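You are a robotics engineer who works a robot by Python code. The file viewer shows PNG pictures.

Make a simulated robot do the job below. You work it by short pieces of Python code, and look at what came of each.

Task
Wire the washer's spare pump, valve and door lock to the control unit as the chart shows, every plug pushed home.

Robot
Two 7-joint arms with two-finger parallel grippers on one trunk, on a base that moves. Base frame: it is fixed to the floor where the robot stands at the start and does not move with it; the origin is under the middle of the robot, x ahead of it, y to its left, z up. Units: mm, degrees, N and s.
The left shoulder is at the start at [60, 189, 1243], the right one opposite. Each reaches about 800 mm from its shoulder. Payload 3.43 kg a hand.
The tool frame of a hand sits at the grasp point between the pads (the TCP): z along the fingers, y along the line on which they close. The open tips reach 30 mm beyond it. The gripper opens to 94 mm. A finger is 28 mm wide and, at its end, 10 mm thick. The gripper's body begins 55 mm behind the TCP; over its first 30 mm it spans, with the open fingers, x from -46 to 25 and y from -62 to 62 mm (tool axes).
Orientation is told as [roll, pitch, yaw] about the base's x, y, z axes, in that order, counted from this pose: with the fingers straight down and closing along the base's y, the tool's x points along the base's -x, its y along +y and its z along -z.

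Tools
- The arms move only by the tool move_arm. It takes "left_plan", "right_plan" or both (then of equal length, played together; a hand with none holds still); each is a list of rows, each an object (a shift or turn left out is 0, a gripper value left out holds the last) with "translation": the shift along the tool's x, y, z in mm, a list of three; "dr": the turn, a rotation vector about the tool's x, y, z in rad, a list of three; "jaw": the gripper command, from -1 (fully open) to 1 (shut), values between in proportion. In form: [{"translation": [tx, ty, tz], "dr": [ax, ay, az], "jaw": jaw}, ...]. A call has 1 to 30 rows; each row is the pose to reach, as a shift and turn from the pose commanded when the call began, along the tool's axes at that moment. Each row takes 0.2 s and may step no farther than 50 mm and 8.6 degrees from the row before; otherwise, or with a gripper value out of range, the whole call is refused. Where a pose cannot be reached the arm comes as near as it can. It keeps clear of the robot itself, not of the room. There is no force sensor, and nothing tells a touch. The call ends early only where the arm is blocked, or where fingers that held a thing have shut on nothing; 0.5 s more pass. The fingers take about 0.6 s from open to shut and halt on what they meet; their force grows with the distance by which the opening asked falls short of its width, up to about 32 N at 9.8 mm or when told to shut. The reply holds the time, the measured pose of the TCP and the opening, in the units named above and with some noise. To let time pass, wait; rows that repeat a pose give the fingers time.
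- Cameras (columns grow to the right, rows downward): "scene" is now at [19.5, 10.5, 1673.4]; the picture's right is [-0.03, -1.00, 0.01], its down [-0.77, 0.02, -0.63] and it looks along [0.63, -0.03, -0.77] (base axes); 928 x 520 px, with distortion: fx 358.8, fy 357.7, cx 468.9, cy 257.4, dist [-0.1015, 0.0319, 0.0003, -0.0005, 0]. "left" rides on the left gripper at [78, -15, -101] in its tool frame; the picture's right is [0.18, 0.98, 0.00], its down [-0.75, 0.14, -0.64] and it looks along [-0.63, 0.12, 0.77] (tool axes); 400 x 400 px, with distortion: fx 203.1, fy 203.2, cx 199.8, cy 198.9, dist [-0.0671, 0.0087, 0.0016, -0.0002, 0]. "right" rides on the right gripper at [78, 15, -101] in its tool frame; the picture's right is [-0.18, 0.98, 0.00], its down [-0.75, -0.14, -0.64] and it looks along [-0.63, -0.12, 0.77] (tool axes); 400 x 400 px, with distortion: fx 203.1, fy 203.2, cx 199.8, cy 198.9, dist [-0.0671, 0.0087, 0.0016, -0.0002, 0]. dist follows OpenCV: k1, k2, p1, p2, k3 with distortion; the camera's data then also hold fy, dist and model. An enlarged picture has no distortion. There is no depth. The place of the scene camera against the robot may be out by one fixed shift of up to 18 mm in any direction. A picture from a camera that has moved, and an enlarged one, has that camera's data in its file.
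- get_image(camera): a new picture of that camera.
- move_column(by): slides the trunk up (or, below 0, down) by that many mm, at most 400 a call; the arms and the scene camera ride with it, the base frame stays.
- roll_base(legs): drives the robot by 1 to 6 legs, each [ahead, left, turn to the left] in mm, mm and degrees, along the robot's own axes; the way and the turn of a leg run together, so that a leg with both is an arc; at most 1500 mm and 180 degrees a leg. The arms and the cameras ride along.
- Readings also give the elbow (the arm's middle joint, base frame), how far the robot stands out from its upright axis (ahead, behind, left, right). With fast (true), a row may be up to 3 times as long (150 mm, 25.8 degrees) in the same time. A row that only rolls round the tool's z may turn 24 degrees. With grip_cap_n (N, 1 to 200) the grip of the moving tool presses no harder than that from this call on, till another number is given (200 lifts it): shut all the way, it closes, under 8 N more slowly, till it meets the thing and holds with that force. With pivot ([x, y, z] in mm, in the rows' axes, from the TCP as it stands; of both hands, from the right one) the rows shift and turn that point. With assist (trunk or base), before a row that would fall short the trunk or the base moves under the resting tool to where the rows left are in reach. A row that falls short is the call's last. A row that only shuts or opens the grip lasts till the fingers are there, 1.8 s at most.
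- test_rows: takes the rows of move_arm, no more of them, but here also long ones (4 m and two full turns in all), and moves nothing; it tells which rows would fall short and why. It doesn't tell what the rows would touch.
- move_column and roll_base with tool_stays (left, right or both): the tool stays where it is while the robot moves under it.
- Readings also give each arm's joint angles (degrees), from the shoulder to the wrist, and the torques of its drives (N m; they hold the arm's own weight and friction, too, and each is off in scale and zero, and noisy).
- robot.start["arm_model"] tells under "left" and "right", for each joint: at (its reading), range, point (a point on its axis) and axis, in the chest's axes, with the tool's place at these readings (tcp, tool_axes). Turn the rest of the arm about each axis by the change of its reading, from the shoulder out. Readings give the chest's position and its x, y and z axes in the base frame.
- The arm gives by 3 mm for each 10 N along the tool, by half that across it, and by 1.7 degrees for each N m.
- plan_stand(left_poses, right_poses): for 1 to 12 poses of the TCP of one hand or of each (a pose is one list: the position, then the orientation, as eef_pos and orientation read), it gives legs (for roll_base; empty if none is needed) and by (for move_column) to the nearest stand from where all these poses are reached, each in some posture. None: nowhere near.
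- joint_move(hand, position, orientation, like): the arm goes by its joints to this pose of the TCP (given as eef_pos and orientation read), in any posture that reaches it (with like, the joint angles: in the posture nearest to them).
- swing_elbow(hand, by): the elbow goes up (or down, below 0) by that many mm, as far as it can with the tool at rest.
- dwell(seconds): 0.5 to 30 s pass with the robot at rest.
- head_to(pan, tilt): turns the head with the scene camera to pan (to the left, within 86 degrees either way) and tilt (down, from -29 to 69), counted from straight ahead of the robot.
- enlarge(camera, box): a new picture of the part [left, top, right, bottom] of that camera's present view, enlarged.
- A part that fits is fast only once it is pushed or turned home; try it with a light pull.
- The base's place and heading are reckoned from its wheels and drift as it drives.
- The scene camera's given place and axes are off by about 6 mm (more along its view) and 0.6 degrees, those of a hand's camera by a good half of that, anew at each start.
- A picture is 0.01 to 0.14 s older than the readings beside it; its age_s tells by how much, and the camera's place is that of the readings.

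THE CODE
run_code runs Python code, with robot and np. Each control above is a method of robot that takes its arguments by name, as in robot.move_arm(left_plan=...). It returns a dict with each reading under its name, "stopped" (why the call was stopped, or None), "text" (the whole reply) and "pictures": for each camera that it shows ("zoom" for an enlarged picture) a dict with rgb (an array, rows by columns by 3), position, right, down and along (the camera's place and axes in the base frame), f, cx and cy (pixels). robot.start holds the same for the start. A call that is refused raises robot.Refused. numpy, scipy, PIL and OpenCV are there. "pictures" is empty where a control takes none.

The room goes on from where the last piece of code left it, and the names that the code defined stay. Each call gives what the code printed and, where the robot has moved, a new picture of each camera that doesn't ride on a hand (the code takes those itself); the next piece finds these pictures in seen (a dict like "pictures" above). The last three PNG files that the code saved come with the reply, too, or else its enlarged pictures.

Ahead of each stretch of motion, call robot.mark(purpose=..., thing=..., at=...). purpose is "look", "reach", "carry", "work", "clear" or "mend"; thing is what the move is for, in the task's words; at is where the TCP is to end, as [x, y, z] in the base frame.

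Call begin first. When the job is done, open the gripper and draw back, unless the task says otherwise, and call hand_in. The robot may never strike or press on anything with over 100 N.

Request:
begin()

```text
The code runs in /workdir/runs/start0.
time_s: 0.0
left_eef_pos: [471.9, 178.6, 1123.3]
left_orientation: [0.0, -0.1, 0.0]
left_width: 94.1
left_joint angles: [-2.9, 29.7, 7.0, 97.2, -0.6, 46.5, 3.3]
left_joint torques: [-1.24, -14.5, -7.92, -3.31, -0.17, -0.22, -0.09]
left_elbow: [260.7, 179.1, 1488.2]
right_eef_pos: [315.9, -144.5, 1136.0]
right_orientation: [0.0, -0.2, 0.1]
right_width: 94.2
right_joint angles: [-7.2, 1.7, 16.3, 128.1, 0.8, 34.0, 6.6]
right_joint torques: [-0.25, -7.1, -6.0, -2.74, -0.02, 0.05, 0.12]
right_elbow: [148.0, -176.9, 1543.5]
trunk travel left (down, up): [-815.0, 175.0]
robot x, y, heading: [0.5, 2.0, -0.2]
stands out: [517.0, 232.0, 267.0, 253.0]
chest position: [-8.6, 10.3, 1244.4]
chest axes: [[1.0, 0.0001, 0.0069], [0.0, 1.0, -0.008], [-0.0069, 0.008, 0.9999]]
head pan, tilt: [-1.9, 51.0]
at 0 s; pictures: scene
```

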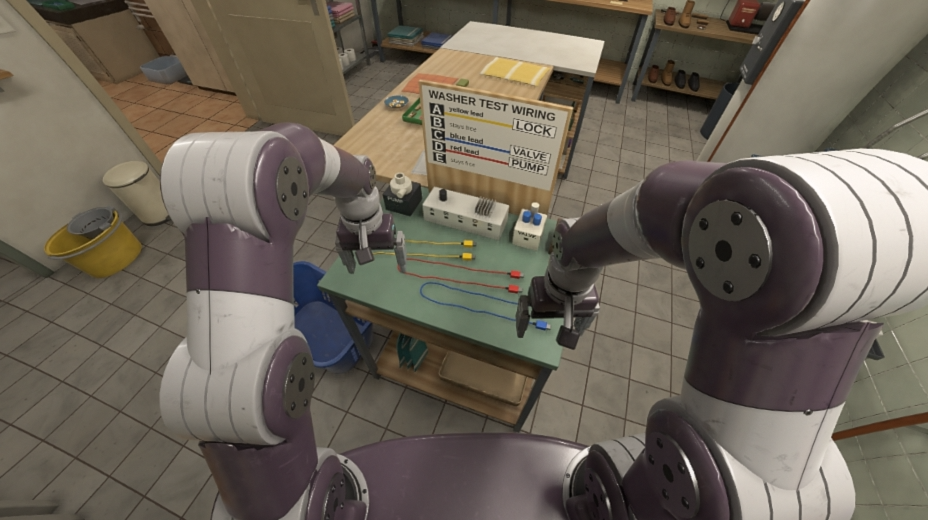

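```python
from PIL import Image
import json
s=robot.start
print({k:(v if k not in('pictures',) else None) for k,v in s.items()})
def sv(p,name):
    Image.fromarray(p['rgb']).save(name)
    print(name,p['rgb'].shape,{k:(np.round(v,4).tolist() if not isinstance(v,str) else v) for k,v in p.items() if k!='rgb'})
r=robot.enlarge(camera='scene',box=[400,70,590,200]); sv(r['pictures']['zoom'],'z1.png')
r=robot.enlarge(camera='scene',box=[340,160,580,350]); sv(r['pictures']['zoom'],'z2.png')
r=robot.enlarge(camera='scene',box=[410,170,560,260]); sv(r['pictures']['zoom'],'z3.png')
```

```text
{'stopped': None, 'text': 'time_s: 0.0\nleft_eef_pos: [471.9, 178.6, 1123.3]\nleft_orientation: [0.0, -0.1, 0.0]\nleft_width: 94.1\nleft_joint angles: [-2.9, 29.7, 7.0, 97.2, -0.6, 46.5, 3.3]\nleft_joint torques: [-1.24, -14.5, -7.92, -3.31, -0.17, -0.22, -0.09]\nleft_elbow: [260.7, 179.1, 1488.2]\nright_eef_pos: [315.9, -144.5, 1136.0]\nright_orientation: [0.0, -0.2, 0.1]\nright_width: 94.2\nright_joint angles: [-7.2, 1.7, 16.3, 128.1, 0.8, 34.0, 6.6]\nright_joint torques: [-0.25, -7.1, -6.0, -2.74, -0.02, 0.05, 0.12]\nright_elbow: [148.0, -176.9, 1543.5]\ntrunk travel left (down, up): [-815.0, 175.0]\nrobot x, y, heading: [0.5, 2.0, -0.2]\nstands out: [517.0, 232.0, 267.0, 253.0]\nchest position: [-8.6, 10.3, 1244.4]\nchest axes: [[1.0, 0.0001, 0.0069], [0.0, 1.0, -0.008], [-0.0069, 0.008, 0.9999]]\nhead pan, tilt: [-1.9, 51.0]', 'time_s': 0.0, 'left_eef_pos': [471.9, 178.6, 1123.3], 'left_orientation': [0.0, -0.1, 0.0], 'left_width': 94.1, 'left_joint angles': [-2.9, 29.7, 7.0, 97.2, -0.6, 46.5, 3.3], 'left_joint torques': [-1.24, -14.5, -7.92, -3.31, -0.17, -0.22, -0.09], 'left_elbow': [260.7, 179.1, 1488.2], 'right_eef_pos': [315.9, -144.5, 1136.0], 'right_orientation': [0.0, -0.2, 0.1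], 'right_width': 94.2, 'right_joint angles': [-7.2, 1.7, 16.3, 128.1, 0.8, 34.0, 6.6], 'right_joint torques': [-0.25, -7.1, -6.0, -2.74, -0.02, 0.05, 0.12], 'right_elbow': [148.0, -176.9, 1543.5], 'trunk travel left (down, up)': [-815.0, 175.0], 'robot x, y, heading': [0.5, 2.0, -0.2], 'stands out': [517.0, 232.0, 267.0, 253.0], 'chest position': [-8.6, 10.3, 1244.4], 'chest axes': [[1.0, 0.0001, 0.0069], [0.0, 1.0, -0.008], [-0.0069, 0.008, 0.9999]], 'head pan, tilt': [-1.9, 51.0], 'pictures': None, 'arm_model': {'left': {'at': [-2.88, 29.68, 7.02, 97.15, -0.58, 46.46, 3.3], 'range': [[-129.0, 129.0], [-18.0, 155.0], [-26.0, 95.0], [2.0, 147.0], [-164.0, 164.0], [-115.0, 55.0], [-172.0, 172.0]], 'point': [[67.8, 179.6, -99.8], [68.5, 178.8, 0.2], [148.0, 173.8, 137.5], [271.3, 166.8, 243.2], [357.3, 162.7, 207.6], [488.9, 157.1, 79.2], [488.1, 158.2, 9.2]], 'axis': [[0.0069, -0.008, 0.9999], [0.0502, 0.9987, 0.0077], [0.0502, 0.9987, 0.0077], [0.0502, 0.9987, 0.0077], [-0.7154, 0.0306, 0.698], [0.0573, 0.9982, 0.015], [0.012, -0.0157, 0.9998]], 'slides': [False, False, False, False, False, False, False], 'tcp': [486.5, 160.3, -125.7], 'tool_axes': [[-0.9999, -0.0004, 0.012], [-0.0002, 0.9999, 0.0157], [-0.012, 0.0157, -0.9998]]}, 'right': {'at': [-7.25, 1.73, 16.34, 128.12, 0.81, 34.02, 6.58], 'range': [[-129.0, 129.0], [-18.0, 155.0], [-26.0, 95.0], [2.0, 147.0], [-164.0, 164.0], [-115.0, 55.0], [-172.0, 172.0]], 'point': [[67.8, -198.0, -102.8], [68.5, -198.8, -2.8], [74.4, -199.5, 155.8], [156.9, -190.3, 295.5], [232.9, -180.1, 242.4], [333.3, -166.0, 89.0], [332.5, -164.9, 19.0]], 'axis': [[-0.0069, 0.008, -0.9999], [-0.1261, 0.992, 0.0088], [-0.1261, 0.992, 0.0088], [-0.1261, 0.992, 0.0088], [0.5462, 0.0768, -0.8341], [-0.1143, 0.9933, 0.0167], [-0.0116, 0.0154, -0.9998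]], 'slides': [False, False, False, False, False, False, False], 'tcp': [330.9, -162.8, -116.0], 'tool_axes': [[-0.9999, 0.0001, 0.0116], [0.0003, 0.9999, 0.0154], [-0.0116, 0.0154, -0.9998]]}}}
z1.png (518, 928, 3) {'position': [19.5, 10.5, 1673.4], 'right': [-0.0332, -0.9994, 0.0078], 'down': [-0.7724, 0.0207, -0.6347], 'along': [0.6342, -0.0271, -0.7727], 'f': 1351.3, 'cx': 360.4, 'cy': 735.7, 'age_s': 0.02}
z2.png (518, 928, 3) {'position': [19.5, 10.5, 1673.4], 'right': [-0.0332, -0.9994, 0.0078], 'down': [-0.7724, 0.0207, -0.6347], 'along': [0.6342, -0.0271, -0.7727], 'f': 957.2, 'cx': 488.5, 'cy': 265.7, 'age_s': 0.02}
z3.png (518, 928, 3) {'position': [19.5, 10.5, 1673.4], 'right': [-0.0332, -0.9994, 0.0078], 'down': [-0.7724, 0.0207, -0.6347], 'along': [0.6342, -0.0271, -0.7727], 'f': 2034.2, 'cx': 370.6, 'cy': 503.6, 'age_s': 0.02}
at 0 s; pictures: z1.png, z2.png, z3.png
```

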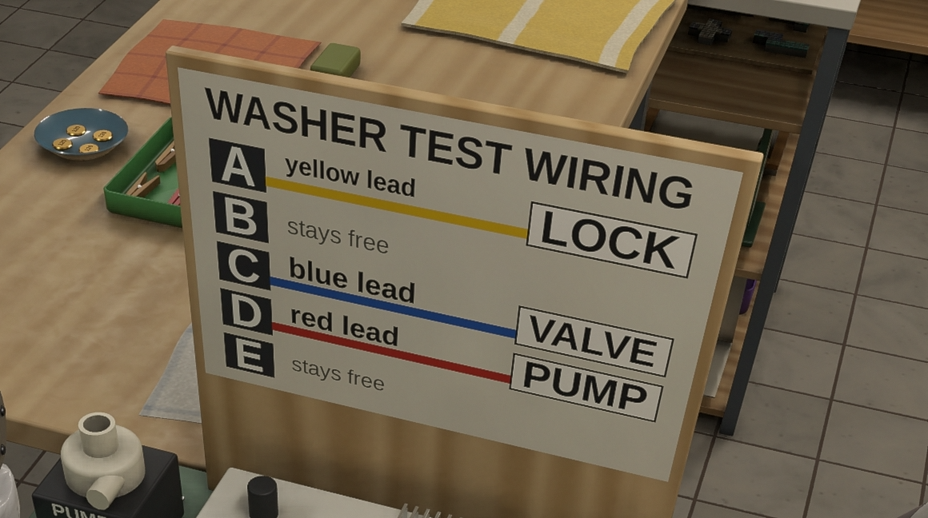

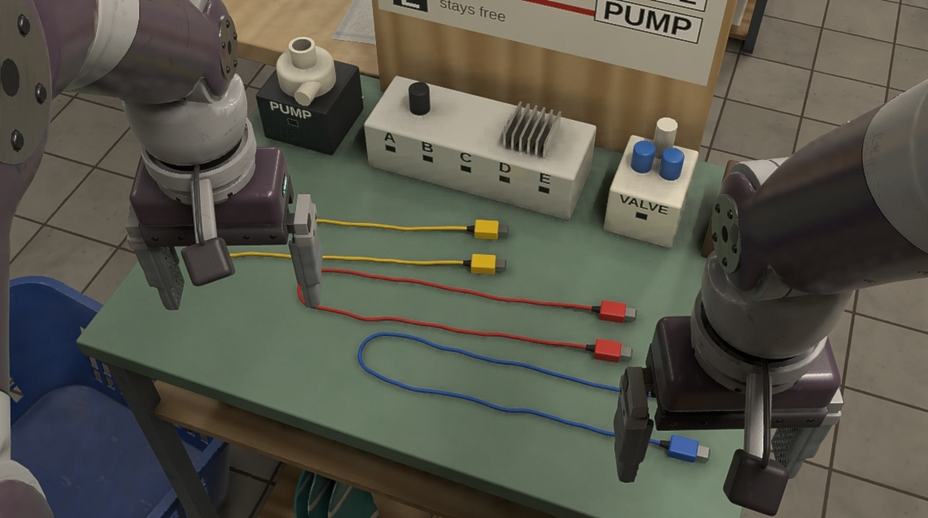

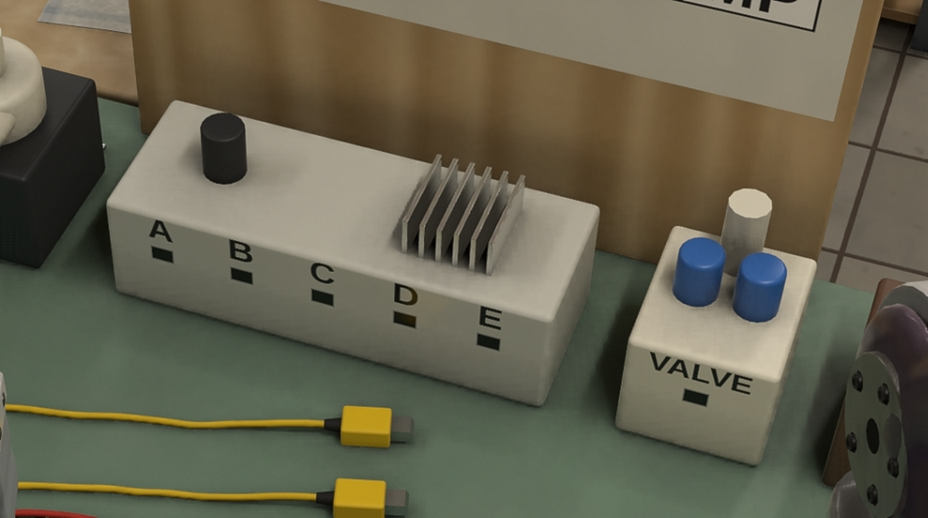

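```python
r=robot.get_image(camera='left'); pl0=r['pictures']['left']; sv(pl0,'l.png')
r=robot.get_image(camera='right'); pr0=r['pictures']['right']; sv(pr0,'r.png')
print(r['text'])
```

```text
l.png (400, 400, 3) {'position': [392.4, 163.7, 1223.7], 'right': [-0.1863, 0.9824, -0.0001], 'down': [0.7529, 0.1429, 0.6425], 'along': [0.6313, 0.1196, -0.7663], 'f': 203.1, 'cx': 199.8, 'cy': 198.9, 'fy': 203.2, 'dist': [-0.0671, 0.0087, 0.0016, -0.0002, 0.0], 'model': 'radial', 'age_s': 0.038}
r.png (400, 400, 3) {'position': [236.4, -129.8, 1236.0], 'right': [0.1852, 0.9827, 0.0014], 'down': [0.7507, -0.1425, 0.6451], 'along': [0.6341, -0.1184, -0.7641], 'f': 203.1, 'cx': 199.8, 'cy': 198.9, 'fy': 203.2, 'dist': [-0.0671, 0.0087, 0.0016, -0.0002, 0.0], 'model': 'radial', 'age_s': 0.042}
taken
at 0 s; pictures: l.png, r.png
```

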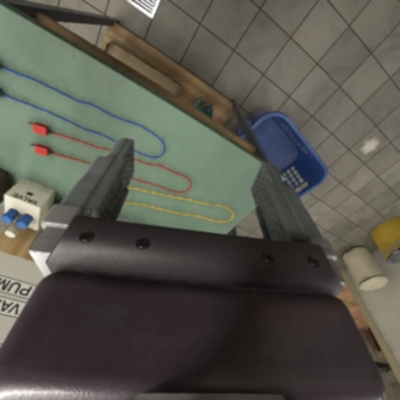

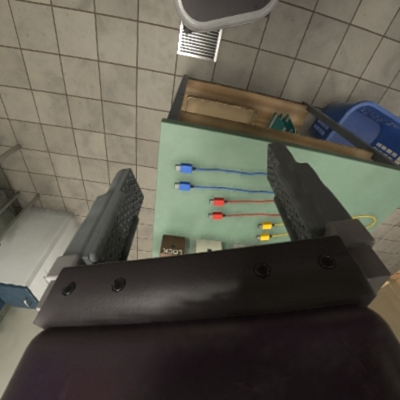

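```python
Z={}
def zoom(cam,box,name):
    r=robot.enlarge(camera=cam,box=box); p=r['pictures']['zoom']; Z[name]=p; sv(p,name+'.png'); return p
zoom('right',[150,140,290,280],'r1')
zoom('left',[0,60,180,240],'l1')
zoom('scene',[450,220,570,340],'s1')
```

```text
r1.png (400, 400, 3) {'position': [236.4, -129.8, 1236.0], 'right': [0.1852, 0.9827, 0.0014], 'down': [0.7507, -0.1425, 0.6451], 'along': [0.6341, -0.1184, -0.7641], 'f': 568.2, 'cx': 141.4, 'cy': 168.1, 'age_s': 0.042}
l1.png (400, 400, 3) {'position': [392.4, 163.7, 1223.7], 'right': [-0.1863, 0.9824, -0.0001], 'down': [0.7529, 0.1429, 0.6425], 'along': [0.6313, 0.1196, -0.7663], 'f': 405.7, 'cx': 439.6, 'cy': 309.9, 'age_s': 0.038}
s1.png (518, 928, 3) {'position': [19.5, 10.5, 1673.4], 'right': [-0.0332, -0.9994, 0.0078], 'down': [-0.7724, 0.0207, -0.6347], 'along': [0.6342, -0.0271, -0.7727], 'f': 1526.7, 'cx': 286.1, 'cy': 161.2, 'age_s': 0.02}
at 0 s; pictures: r1.png, l1.png, s1.png
```

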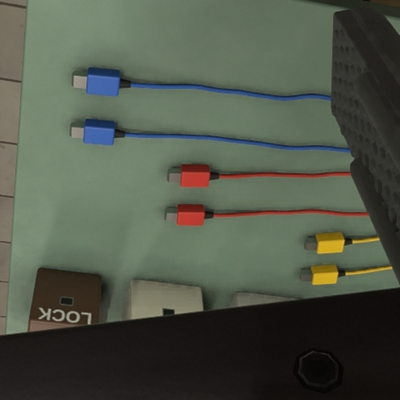

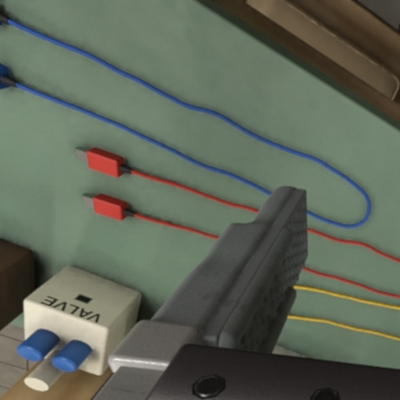

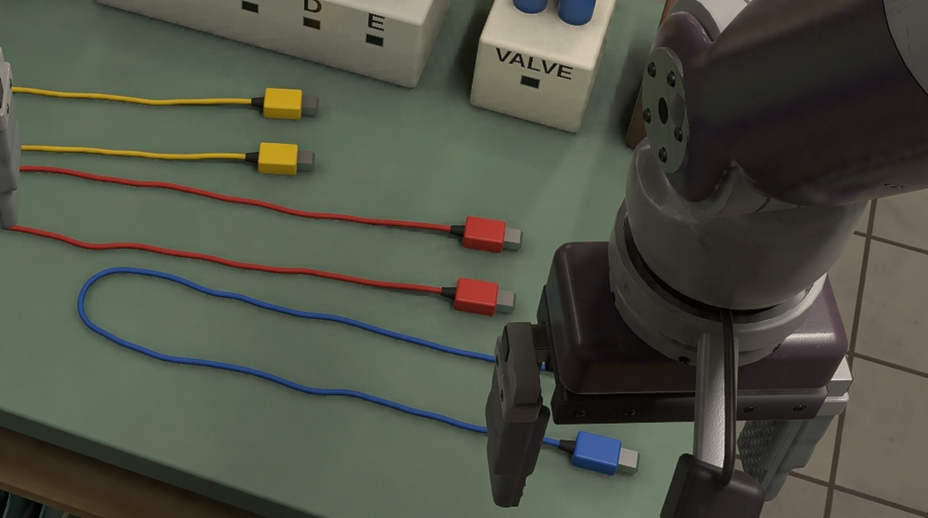

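```python
import cv2
from scipy.spatial.transform import Rotation as Rot
np.set_printoptions(precision=2,suppress=True,linewidth=160)
def ray(p,u,v):
    fy=p.get('fy',p['f'])
    if p.get('dist') is not None:
        K=np.array([[p['f'],0,p['cx']],[0,fy,p['cy']],[0,0,1]])
        x,y=cv2.undistortPoints(np.array([[[u,v]]],float),K,np.array(p['dist'],float))[0,0]
    else: x=(u-p['cx'])/p['f']; y=(v-p['cy'])/fy
    d=np.array(p['along'])+x*np.array(p['right'])+y*np.array(p['down'])
    return np.array(p['position'],float),d/np.linalg.norm(d)
def proj(p,P):
    P=np.atleast_2d(P)-np.array(p['position']); R=np.array([p['right'],p['down'],p['along']]); c=P@R.T
    fy=p.get('fy',p['f']); K=np.array([[p['f'],0,p['cx']],[0,fy,p['cy']],[0,0,1]])
    uv,_=cv2.projectPoints(c.astype(float),np.zeros(3),np.zeros(3),K,np.array(p.get('dist') if p.get('dist') is not None else [0]*5,float))
    return uv[:,0]
def tri(*obs):
    A=np.zeros((3,3));b=np.zeros(3);rs=[]
    for p,u,v in obs:
        o,d=ray(p,u,v);M=np.eye(3)-np.outer(d,d);A+=M;b+=M@o;rs.append((o,d))
    X=np.linalg.solve(A,b)
    return X,[round(float(np.linalg.norm(np.cross(X-o,d))),1) for o,d in rs]
def onz(p,u,v,z):
    o,d=ray(p,u,v); return o+d*(z-o[2])/d[2]
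s1,r1,l1=Z['s1'],Z['r1'],Z['l1']
for n,obs in dict(red_far=[(s1,485,231),(r1,191,216),(l1,108,208)],red_near=[(s1,477,293),(r1,194,177),(l1,104,164)],yf=[(s1,284,101),(r1,324,276)],yn=[(s1,278,155),(r1,330,245)],bn=[(s1,597,449),(r1,102,83)],valve=[(s1,529,82),(r1,168,312),(l1,83,298)]).items():
    print(n,tri(*obs), tri(*obs[1:]) if len(obs)>2 else '', tri(*obs[:2]))
```

```text
red_far (array([ 657.55, -156.27,  814.05]), [1.0, 2.2, 2.5]) (array([ 657.03, -155.44,  814.66]), [2.3, 2.3]) (array([ 650.1 , -155.5 ,  824.39]), [0.2, 0.2])
red_near (array([ 607.29, -145.96,  811.25]), [0.3, 2.1, 2.1]) (array([ 607.23, -145.72,  811.45]), [2.1, 2.1]) (array([ 603.13, -145.65,  818.15]), [0.8, 0.8])
yf (array([776.62, -19.74, 821.77]), [0.0, 0.0])  (array([776.62, -19.74, 821.77]), [0.0, 0.0])
yn (array([725.61, -13.91, 820.68]), [0.3, 0.3])  (array([725.61, -13.91, 820.68]), [0.3, 0.3])
bn (array([ 494.15, -213.1 ,  798.  ]), [1.2, 1.2])  (array([ 494.15, -213.1 ,  798.  ]), [1.2, 1.2])
valve (array([ 767.25, -198.34,  848.25]), [0.4, 4.1, 4.0]) (array([ 767.22, -198.1 ,  848.42]), [4.0, 4.0]) (array([ 756.22, -196.56,  860.64]), [1.0, 1.0])
at 0 s; pictures: none, as the robot has not moved
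```

```python
s0=robot.start['pictures']['scene']
zt=800
for n,uv in dict(FL=(318,285),FR=(558,367)).items(): print(n,onz(s0,*uv,zt))
print('r cam FR',onz(pr0,162,122,zt), tri((s0,558,367),(pr0,162,122)))
print('base front',[onz(pr0,205,30,z) for z in (0,100,200,300)],[onz(pr0,260,18,z) for z in (0,100,200,300)])
zoom('scene',[370,160,460,230],'s2')
zoom('scene',[470,190,560,255],'s3')
zoom('scene',[490,262,535,300],'s4')
```

```text
FL [641.13 435.94 800.  ]
FR [ 367.2  -235.61  800.  ]
r cam FR [ 370.43 -237.09  800.  ] (array([ 381.61, -245.92,  763.75]), [0.1, 0.1])
base front [array([219.56, -99.13,   0.  ]), array([ 220.92, -101.61,  100.  ]), array([ 222.29, -104.09,  200.  ]), array([ 223.65, -106.57,  300.  ])] [array([217.61, 164.38,   0.  ]), array([219.13, 140.58, 100.  ]), array([220.65, 116.78, 200.  ]), array([222.17,  92.98, 300.  ])]
s2.png (518, 928, 3) {'position': [19.5, 10.5, 1673.4], 'right': [-0.0332, -0.9994, 0.0078], 'down': [-0.7724, 0.0207, -0.6347], 'along': [0.6342, -0.0271, -0.7727], 'f': 2594.7, 'cx': 859.2, 'cy': 717.4, 'age_s': 0.02}
s3.png (518, 928, 3) {'position': [19.5, 10.5, 1673.4], 'right': [-0.0332, -0.9994, 0.0078], 'down': [-0.7724, 0.0207, -0.6347], 'along': [0.6342, -0.0271, -0.7727], 'f': 2823.6, 'cx': 97.4, 'cy': 537.3, 'age_s': 0.02}
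s4.png (518, 928, 3) {'position': [19.5, 10.5, 1673.4], 'right': [-0.0332, -0.9994, 0.0078], 'down': [-0.7724, 0.0207, -0.6347], 'along': [0.6342, -0.0271, -0.7727], 'f': 4862.1, 'cx': -129.0, 'cy': -63.1, 'age_s': 0.02}
at 0 s; pictures: s2.png, s3.png, s4.png
```

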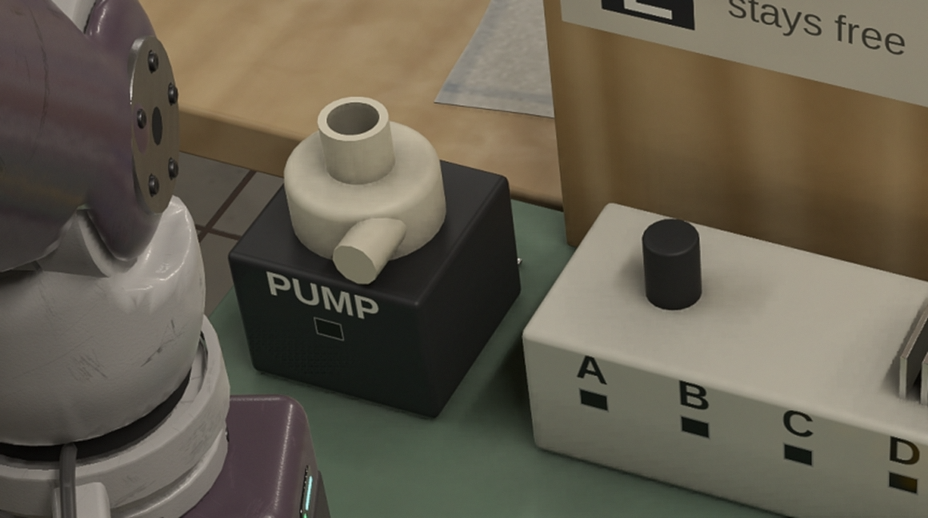

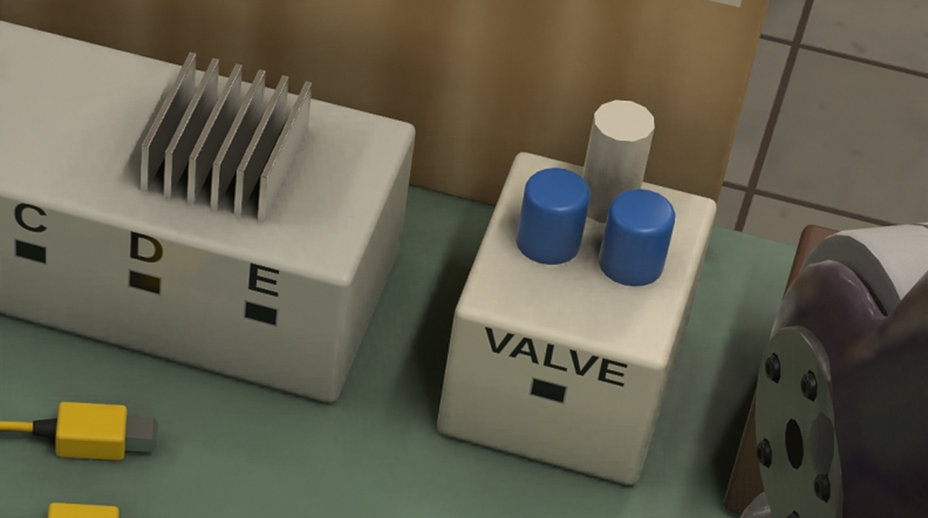

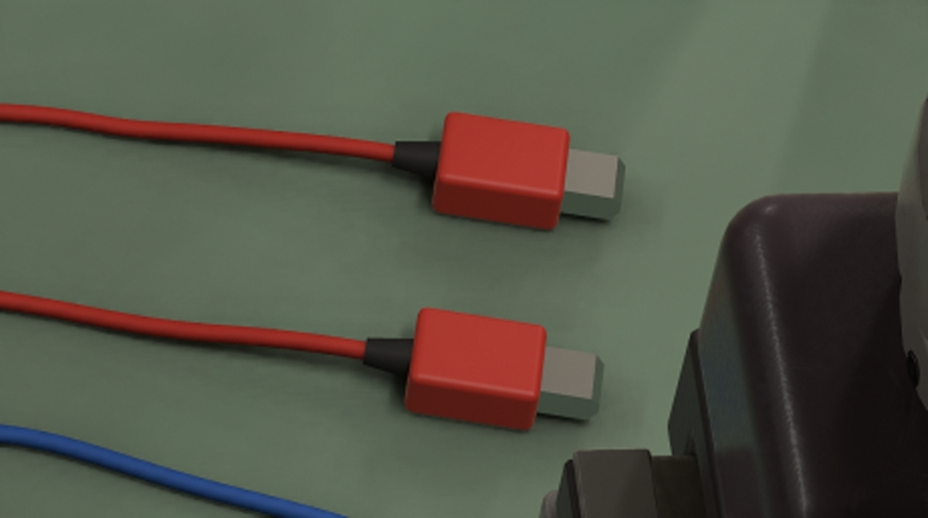

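```python
s2,s3,s4=Z['s2'],Z['s3'],Z['s4']
def onplane(p,u,v,P0,n):
    o,d=ray(p,u,v); return o+d*np.dot(P0-o,n)/np.dot(d,n)
zt=796
def face(a,b):
    d=a-b; d/=np.linalg.norm(d); n=np.array([d[1],-d[0],0]); print(' w',np.linalg.norm(a-b),'yaw',np.degrees(np.arctan2(n[1],n[0])),a,b); return a,n
print('pump'); a,n=face(onz(s2,254,371,zt),onz(s2,436,417,zt)); print(onplane(s2,329,328,a,n),onplane(s2,417,305,a,n),onplane(s2,355,264,a,n))
print('cu'); a,n=face(onz(s2,536,447,zt),onz(s3,335,403,zt))
for k,(p,u,v) in dict(A=(s2,594,400),B=(s2,695,427),C=(s2,798,454),D=(s3,145,282),E=(s3,261,313),top=(s3,345,285)).items(): print(k,onplane(p,u,v,a,n))
print('valve'); a,n=face(onz(s3,438,434,zt),onz(s3,637,486,zt)); print(onplane(s3,548,390,a,n),onplane(s3,665,368,a,n))
print('lock'); a,n=face(onz(r1,103,274,zt),onz(r1,38,267,zt)); print(onplane(r1,66,301,a,n),onplane(r1,30,321,a,n))
print('valve r'); a,n=face(onz(r1,200,286,zt),onz(r1,131,279,zt)); print(onplane(r1,168,312,a,n))
for uv in [(448,112),(570,128),(562,195),(438,178)]: print(onz(s4,*uv,zt+16))
for uv in [(432,213),(556,231)]: print(onz(s4,*uv,zt))
for uv in [(568,149),(616,155),(613,197),(564,191)]: print(onz(s4,*uv,zt+13))
for n,(p,u,v,u2,v2) in dict(yf=(s1,254,101,318,104),yn=(s1,248,156,314,160),rf=(s1,452,230,522,239),rn=(s1,443,290,515,301),bn=(s1,560,446,638,462),bf=(r1,125,134,71,130)).items():
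    a=onz(p,u,v,zt+8);b=onz(p,u2,v2,zt+8);d=b-a;print(n,(a+b)/2,np.linalg.norm(d),np.degrees(np.arctan2(d[1],d[0])))
z1=dict(s1);z1.update(f=1351.3,cx=360.4,cy=735.7)
print('board'); a,n=face(onz(s2,568,243,zt),onz(s3,718,228,zt)); print(onplane(z1,168,55,a,n),onplane(z1,760,162,a,n))
```

```text
pump
 w 97.61565316876214 yaw -20.729616249086877 [967.21 269.02 796.  ] [932.66 177.72 796.  ]
[950.36 224.5  838.29] [932.79 178.08 867.26] [943.04 205.16 883.59]
cu
 w 270.41977604005257 yaw -21.975355887815105 [910.91 128.59 796.  ] [ 809.72 -122.18  796.  ]
A [898.39  97.56 837.99]
B [879.5   50.75 837.9 ]
C [860.58   3.86 838.14]
D [841.65 -43.05 837.57]
E [822.77 -89.85 837.48]
top [ 810.15 -121.13  865.82]
valve
 w 84.06675143530877 yaw -21.234863929237605 [ 791.31 -163.46  796.  ] [ 760.86 -241.82  796.  ]
[ 776.42 -201.77  838.27] [ 760.89 -241.72  866.83]
lock
 w 77.71887555174006 yaw -20.333231854542927 [ 756.71 -274.22  796.  ] [ 729.7 -347.1  796. ]
[ 742.79 -311.78  840.36] [ 730.27 -345.56  871.2 ]
valve r
 w 85.72582531930715 yaw -19.819478249247716 [ 801.31 -162.35  796.  ] [ 772.24 -243.    796.  ]
[ 787.18 -201.54  838.79]
[ 672.56 -146.64  812.  ]
[ 667.36 -173.31  812.  ]
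[ 648.99 -169.25  812.  ]
[ 654.37 -142.44  812.  ]
[ 656.51 -142.9   796.  ]
[ 650.8  -170.02  796.  ]
[ 663.79 -172.77  809.  ]
[ 661.84 -183.25  809.  ]
[ 650.32 -181.07  809.  ]
[ 652.26 -170.45  809.  ]
yf [790.85 -21.82 804.  ] 48.781053998908966 -95.091304224199
yn [736.23 -16.31 804.  ] 48.8565094881804 -96.02747681083798
rf [ 661.95 -160.28  804.  ] 49.68932210395839 -100.78168778090902
rn [ 610.   -148.66  804.  ] 49.67126690102646 -102.1946250509302
bn [ 486.21 -211.39  804.  ] 49.63438248049223 -104.94807599119737
bf [ 543.45 -228.67  804.  ] 50.972493695642875 -106.01299977824196
board
 w 445.82921309310564 yaw -19.62124488228723 [1059.18  118.95  796.  ] [ 909.47 -300.99  796.  ]
[1058.26  116.36 1214.56] [ 910.03 -299.43 1204.97]
at 0 s; pictures: none, as the robot has not moved
```

```python
R0=np.diag([-1.,1,-1])
def Rm(o): return Rot.from_euler('xyz',o,degrees=True).as_matrix()@R0
def ori(R): return Rot.from_matrix(R@R0).as_euler('xyz',degrees=True)
def rectify(p,P0,ex,ey,xr,yr,s):
    xs=np.arange(xr[0],xr[1],1/s); ys=np.arange(yr[0],yr[1],1/s)
    X,Y=np.meshgrid(xs,ys); P=P0+X.reshape(-1,1)*ex+Y.reshape(-1,1)*ey
    uv=proj(p,P).reshape(X.shape+(2,)).astype(np.float32)
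    return cv2.remap(p['rgb'],uv[...,0],uv[...,1],cv2.INTER_CUBIC)
def grid(im,xr,yr,s,step=10):
    im=im.copy()
    for x in range(int(np.ceil(xr[0]/step))*step,int(xr[1]),step):
        cv2.line(im,(int((x-xr[0])*s),0),(int((x-xr[0])*s),im.shape[0]),(0,200,200),1); cv2.putText(im,str(x),(int((x-xr[0])*s)+2,12),0,0.4,(255,255,255))
    for y in range(int(np.ceil(yr[0]/step))*step,int(yr[1]),step):
        cv2.line(im,(0,int((y-yr[0])*s)),(im.shape[1],int((y-yr[0])*s)),(0,200,200),1); cv2.putText(im,str(y),(2,int((y-yr[0])*s)-2),0,0.4,(255,255,255))
    return im
ims=[]
for box,sg in (([40,120,170,250],-1),([230,140,350,260],1)):
    r=robot.enlarge(camera='left',box=box);p=r['pictures']['zoom']
    T=np.array(r['left_eef_pos']);R=Rm(r['left_orientation']); print(T,r['left_orientation'],r['left_width'],R.T@(p['position']-T),p['position'],np.round(p['along'],5).tolist())
    im=rectify(p,T+sg*47*R[:,1],R[:,0],R[:,2],(-30,30),(-30,40),7)
    im=np.clip(im*1.8,0,255).astype(np.uint8)
    ims.append(np.vstack([grid(im,(-30,30),(-30,40),7),cv2.resize(p['rgb'],(im.shape[1],im.shape[1]))]))
Image.fromarray(np.hstack(ims)).save('f.png')
print(r.keys())
for i in range(4):
    r=robot.get_image(camera='left');print(r['left_eef_pos'],r['left_orientation'],r['pictures']['left']['position'],r['time_s'])
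```

```text
Traceback (most recent call last):
  File "code7", line 20, in <module>
    T=np.array(r['left_eef_pos']);R=Rm(r['left_orientation']); print(T,r['left_orientation'],r['left_width'],R.T@(p['position']-T),p['position'],np.round(p['along'],5).tolist())
               ~^^^^^^^^^^^^^^^^
KeyError: 'left_eef_pos'
at 0 s; pictures: 013_zoom.png
```

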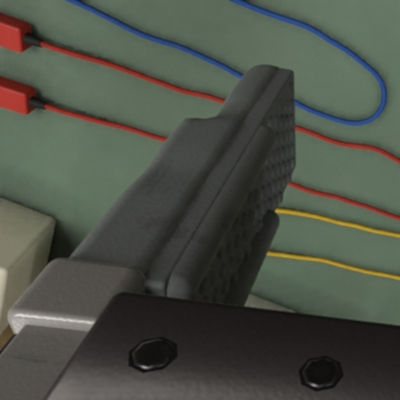

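```python
ST=dict(robot.start)
ims=[]
for box,sg in (([40,120,170,250],-1),([230,140,350,260],1)):
    r=robot.enlarge(camera='left',box=box);p=r['pictures']['zoom']
    T=np.array(ST['left_eef_pos']);R=Rm(ST['left_orientation']); print(R.T@(p['position']-T),list(p['position']),list(p['along']))
    im=rectify(p,T+sg*47*R[:,1],R[:,0],R[:,2],(-30,30),(-30,40),7)
    im=np.clip(im*1.8,0,255).astype(np.uint8)
    ims.append(np.vstack([grid(im,(-30,30),(-30,40),7),cv2.resize(p['rgb'],(im.shape[1],im.shape[1]))]))
Image.fromarray(np.hstack(ims)).save('f.png')
print(r.keys())
for i in range(3):
    r=robot.get_image(camera='left');print(r.keys(),r['pictures']['left']['position'])
with np.printoptions(precision=4): print(R.T@np.array([p['right'],p['down'],p['along']]).T)
```

```text
[  79.32  -14.9  -100.54] [np.float64(392.4), np.float64(163.7), np.float64(1223.7)] [np.float64(0.6313), np.float64(0.1196), np.float64(-0.7663)]
[  79.32  -14.9  -100.54] [np.float64(392.4), np.float64(163.7), np.float64(1223.7)] [np.float64(0.6313), np.float64(0.1196), np.float64(-0.7663)]
dict_keys(['stopped', 'text', '3.16 times; it has an f, cx and cy of its own', 'pictures'])
dict_keys(['stopped', 'text', 'taken', 'pictures']) [ 392.4  163.7 1223.7]
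dict_keys(['stopped', 'text', 'taken', 'pictures']) [ 392.4  163.7 1223.7]
dict_keys(['stopped', 'text', 'taken', 'pictures']) [ 392.4  163.7 1223.7]
[[ 0.1863 -0.754  -0.63  ]
 [ 0.9824  0.1429  0.1196]
 [-0.0002 -0.6412  0.7674]]
at 0 s; pictures: f.png
```

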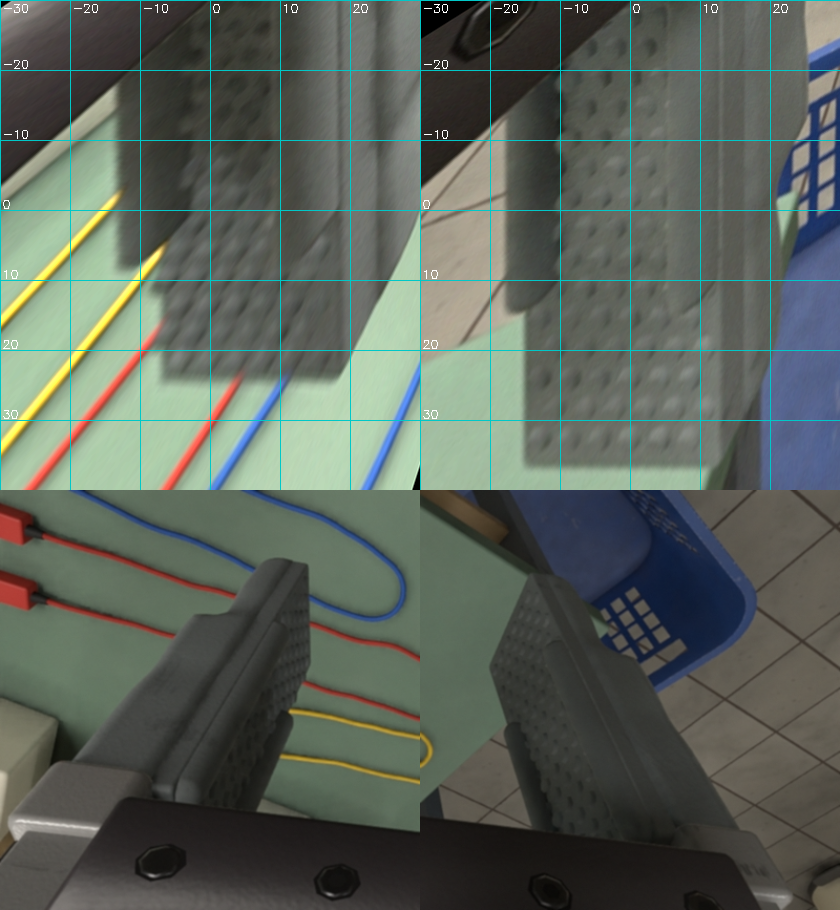

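```python
from scipy.optimize import least_squares
AM=robot.start['arm_model']
def fk(h,q):
    m=AM[h];R=np.eye(3);t=np.zeros(3);pts=[]
    for i in range(7):
        a=np.array(m['axis'][i]);a/=np.linalg.norm(a);p=np.array(m['point'][i])
        pts.append(R@p+t)
        Ri=Rot.from_rotvec(a*np.radians(q[i]-m['at'][i])).as_matrix()
        t=t+R@(p-Ri@p);R=R@Ri
    return R@np.array(m['tcp'])+t,R@np.array(m['tool_axes']).T,np.array(pts)
def ik(h,P,R,cp,cR,q0=None):
    m=AM[h];lo,hi=np.array(m['range']).T;Pc=cR.T@(P-cp);Rc=cR.T@R
    def f(q):
        p,r,_=fk(h,q);return np.r_[p-Pc,200*Rot.from_matrix(r@Rc.T).as_rotvec(),0.3*((q-(lo+hi)/2)/((hi-lo)/2))**3]
    s=least_squares(f,np.array(m['at']) if q0 is None else q0,bounds=(lo,hi),max_nfev=80)
    return s.x,np.linalg.norm(s.fun[:6])
O=np.array([860.6,3.9,0]);BY=-22.0
def dirv(y): return np.array([np.cos(np.radians(y)),np.sin(np.radians(y)),0])
F=dirv(BY);L=dirv(BY+90);UP=np.array([0,0,1.])
def B(v,u,z): return O+F*v+L*u+UP*z
plugs=dict(yf=(790.9,-21.8,-95),yn=(736.2,-16.3,-96),rf=(662,-160.3,-101),rn=(610,-148.7,-102),bf=(543.5,-228.7,-106),bn=(486.2,-211.4,-105))
socks=dict(PUMP=238,A=101,C=0,D=-50,VALVE=-222,LOCK=-337)
for t,(v,u),dz in ((20,(-630,-239),-60),(25,(-630,-239),-80)):
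    print(t,v,u,dz)
    cR=Rot.from_euler('z',BY,degrees=True).as_matrix()@np.array(ST['chest axes']).T
    cp=B(v-9,u+9,1244.4+dz)
    for n,(x,y,yw) in plugs.items():
        q,e=ik('left',np.array([x,y,831])-13*dirv(yw),Rm([0,-t,yw]),cp,cR);print(n,q,round(e,1))
    for n,uu in socks.items():
        q,e=ik('left',B(-27,uu,865),Rm([0,-t,BY]),cp,cR);print(n,q,round(e,1))
print(B(-630,-239,0))
poses=[list(np.array([x,y,831])-13*dirv(yw))+[0,-20,yw] for x,y,yw in plugs.values()]+[list(B(-22,uu,865))+[0,-20,BY] for uu in socks.values()]
print(robot.plan_stand(left_poses=[[float(a) for a in p] for p in poses])['text'])
for uv in [(376,378),(516,432),(330,365),(370,335)]:
    P=onz(s0,*uv,0)-O;print(P@F,P@L)
```

```text
20 -630 -239 -60
yf [   9.32   72.57    7.31   64.99   33.96   37.36 -110.  ] 0.0
yn [   8.5    66.34    7.14   83.59 -133.77  -28.02   55.31] 0.0
rf [ -12.27   64.2    11.09   81.89   52.65   23.28 -115.69] 0.0
rn [ -15.04   60.94   10.1    96.04 -102.52  -18.51   39.61] 0.0
bf [ -29.49   45.55   44.4    67.53   57.66   19.25 -108.96] 0.0
bn [ -35.07   31.97   63.61   65.54   71.04   15.57 -116.53] 0.0
PUMP [ 31.41  80.54   2.89  43.73  17.3   36.84 -43.85] 0.0
A [ 17.81  64.83  12.48  65.5   18.75  19.01 -34.59] 0.0
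C [  6.16  60.79  14.95  71.59   9.46  12.94 -15.02] 0.0
D [ 0.14 60.29 15.26 72.34  0.25 12.1  -0.37] 0.0
VALVE [-19.85  66.08  11.74  63.65 -19.17  20.69  36.75] 0.0
LOCK [-31.13  79.83   3.36  44.63 -17.43  36.15  43.8 ] 0.0
25 -630 -239 -80
yf [  11.21   70.15    7.36   67.33   40.81   40.05 -117.09] 0.0
yn [  10.62   63.38    8.49   84.7  -127.58  -32.08   48.18] 0.0
rf [ -10.27   50.94   33.8    68.86   56.01   28.36 -119.29] 0.0
rn [-12.83  56.92  12.79  97.49 -96.   -23.07  31.43] 0.0
bf [ -27.55   34.9    61.28   56.88   60.14   23.96 -111.66] 0.0
bn [ -33.05   24.61   71.03   63.8    78.85   19.25 -125.36] 0.0
PUMP [ 32.32  73.1    7.09  50.95  26.8   30.09 -53.44] 0.0
A [ 18.41  59.11  15.83  70.21  35.26  13.38 -51.31] 0.0
C [  6.38  55.26  18.15  76.06  25.56   6.26 -31.21] 0.0
D [ 0.14 54.87 18.27 76.92  0.76  4.94 -0.88] 0.0
VALVE [-20.5   60.34  14.98  68.57 -34.62  15.09  52.41] 0.0
LOCK [-32.03  72.53   7.44  51.7  -27.06  29.51  53.53] 0.0
[186.94  18.31   0.  ]
legs: [[150.0, 75.0, 0.0], [0.0, 0.0, -60.0]]
by: -100.0
-345.11219625702114 310.02874885230085
-348.81309493452153 -384.6746635874339
-370.05232629393646 554.7410422120665
-153.67247204194547 450.75368969308425
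at 0 s; pictures: scene
```

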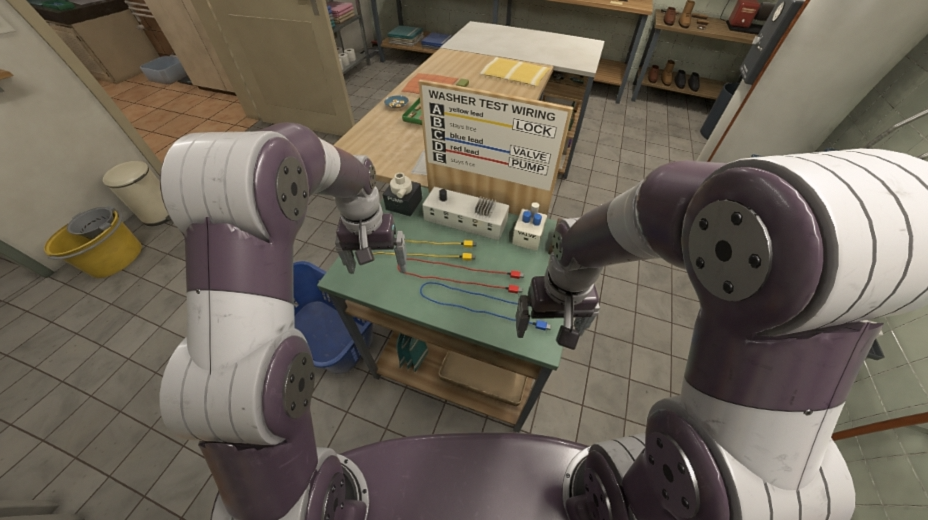

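```python
def upd(r):
    for k,v in r.items():
        if k!='pictures': ST[k]=v
    return r
robot.mark(purpose='reach',thing='yellow lead',at=[691,7,1043])
r=upd(robot.roll_base(legs=[[181,52,-21.8]]));print(r['stopped'],r['robot x, y, heading'])
r=upd(robot.move_column(by=-80));print(r['text'])
```

```text
None [186.3, 16.3, -21.9]
time_s: 3.7
left_eef_pos: [687.9, 8.9, 1044.0]
left_orientation: [0.0, -0.2, -21.7]
left_width: 94.1
left_joint angles: [-2.8, 29.3, 7.4, 97.1, -0.5, 46.4, 3.1]
left_joint torques: [-0.95, -13.8, -7.73, -3.6, -0.16, -0.3, -0.07]
left_elbow: [491.1, 87.3, 1409.0]
right_eef_pos: [422.5, -234.1, 1055.3]
right_orientation: [-0.2, -0.2, -21.8]
right_width: 94.2
right_joint angles: [-7.3, 1.7, 16.2, 128.4, 0.7, 33.8, 6.7]
right_joint torques: [-0.35, -6.68, -5.89, -2.81, -0.01, -0.05, 0.15]
right_elbow: [252.3, -202.3, 1462.5]
trunk travel left (down, up): [-735.0, 255.0]
robot x, y, heading: [186.2, 16.3, -21.9]
stands out: [517.0, 246.0, 266.0, 254.0]
chest position: [179.6, 28.8, 1164.1]
chest axes: [[0.9287, -0.3708, 0.007], [0.3708, 0.9287, -0.008], [-0.0035, 0.01, 0.9999]]
head pan, tilt: [-1.9, 51.0]
at 4 s; pictures: scene
```

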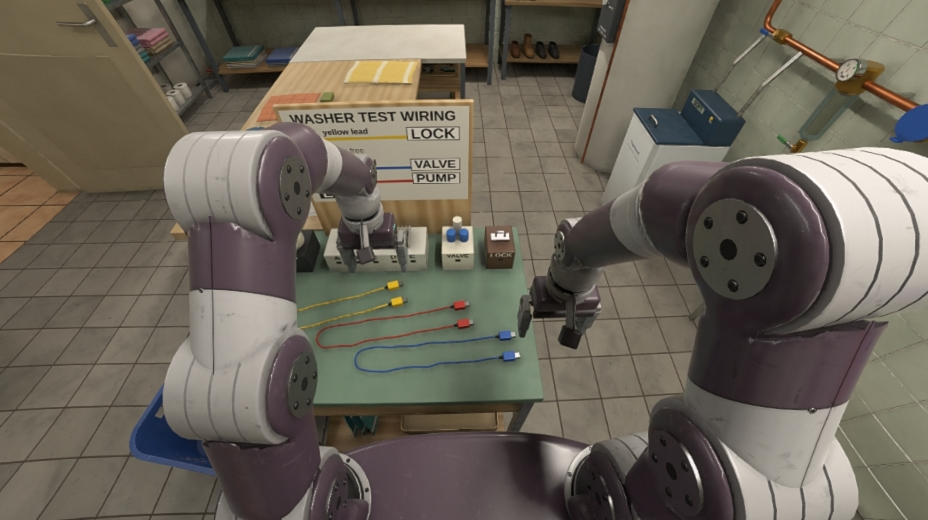

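```python
sc1=seen['scene']
def zoom(cam,box,name,save=True):
    r=robot.enlarge(camera=cam,box=[float(b) for b in box]); p=r['pictures']['zoom']; Z[name]=p
    if save: Image.fromarray(p['rgb']).save(name+'.png')
    return p
def full(cam,name):
    p=robot.get_image(camera=cam)['pictures'][cam];Z[name]=p;return p
def zat(cam,P,name,size=66,save=False):
    p=robot.get_image(camera=cam)['pictures'][cam];u,v=proj(p,P)[0]
    H,W=p['rgb'].shape[:2];sw=size*W/H
    u=np.clip(u,sw/2,W-sw/2);v=np.clip(v,size/2,H-size/2)
    return zoom(cam,[u-sw/2,v-size/2,u+sw/2,v+size/2],name,save)
def sheet(names,fn,s=1,cols=3):
    ims=[cv2.resize(Z[n]['rgb'] if isinstance(n,str) else n,None,fx=s,fy=s,interpolation=cv2.INTER_CUBIC) for n in names]
    cols=min(cols,len(ims))
    while len(ims)%cols: ims.append(np.zeros_like(ims[0]))
    Image.fromarray(np.vstack([np.hstack(ims[i:i+cols]) for i in range(0,len(ims),cols)])).save(fn)
zoom('scene',[410,205,540,280],'s5')
zoom('scene',[330,245,470,325],'s6')
p=full('left','L1');full('right','R1')
for n,u in socks.items(): zat('left',B(0,u,838),'L1'+n)
zat('left',[736,-16,804],'L1yn')
sheet(['L1','R1','L1yn']+['L1'+n for n in socks],'h.png')
T=np.array(ST['left_eef_pos']);R=Rm(ST['left_orientation']); print(R.T@(p['position']-T))
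with np.printoptions(precision=4): print(R.T@np.array([p['right'],p['down'],p['along']]).T)
```

```text
[  78.37  -15.29 -101.27]
[[ 0.1846 -0.7536 -0.6309]
 [ 0.9828  0.143   0.1166]
 [ 0.0023 -0.6416  0.767 ]]
at 4 s; pictures: s5.png, s6.png, h.png
```

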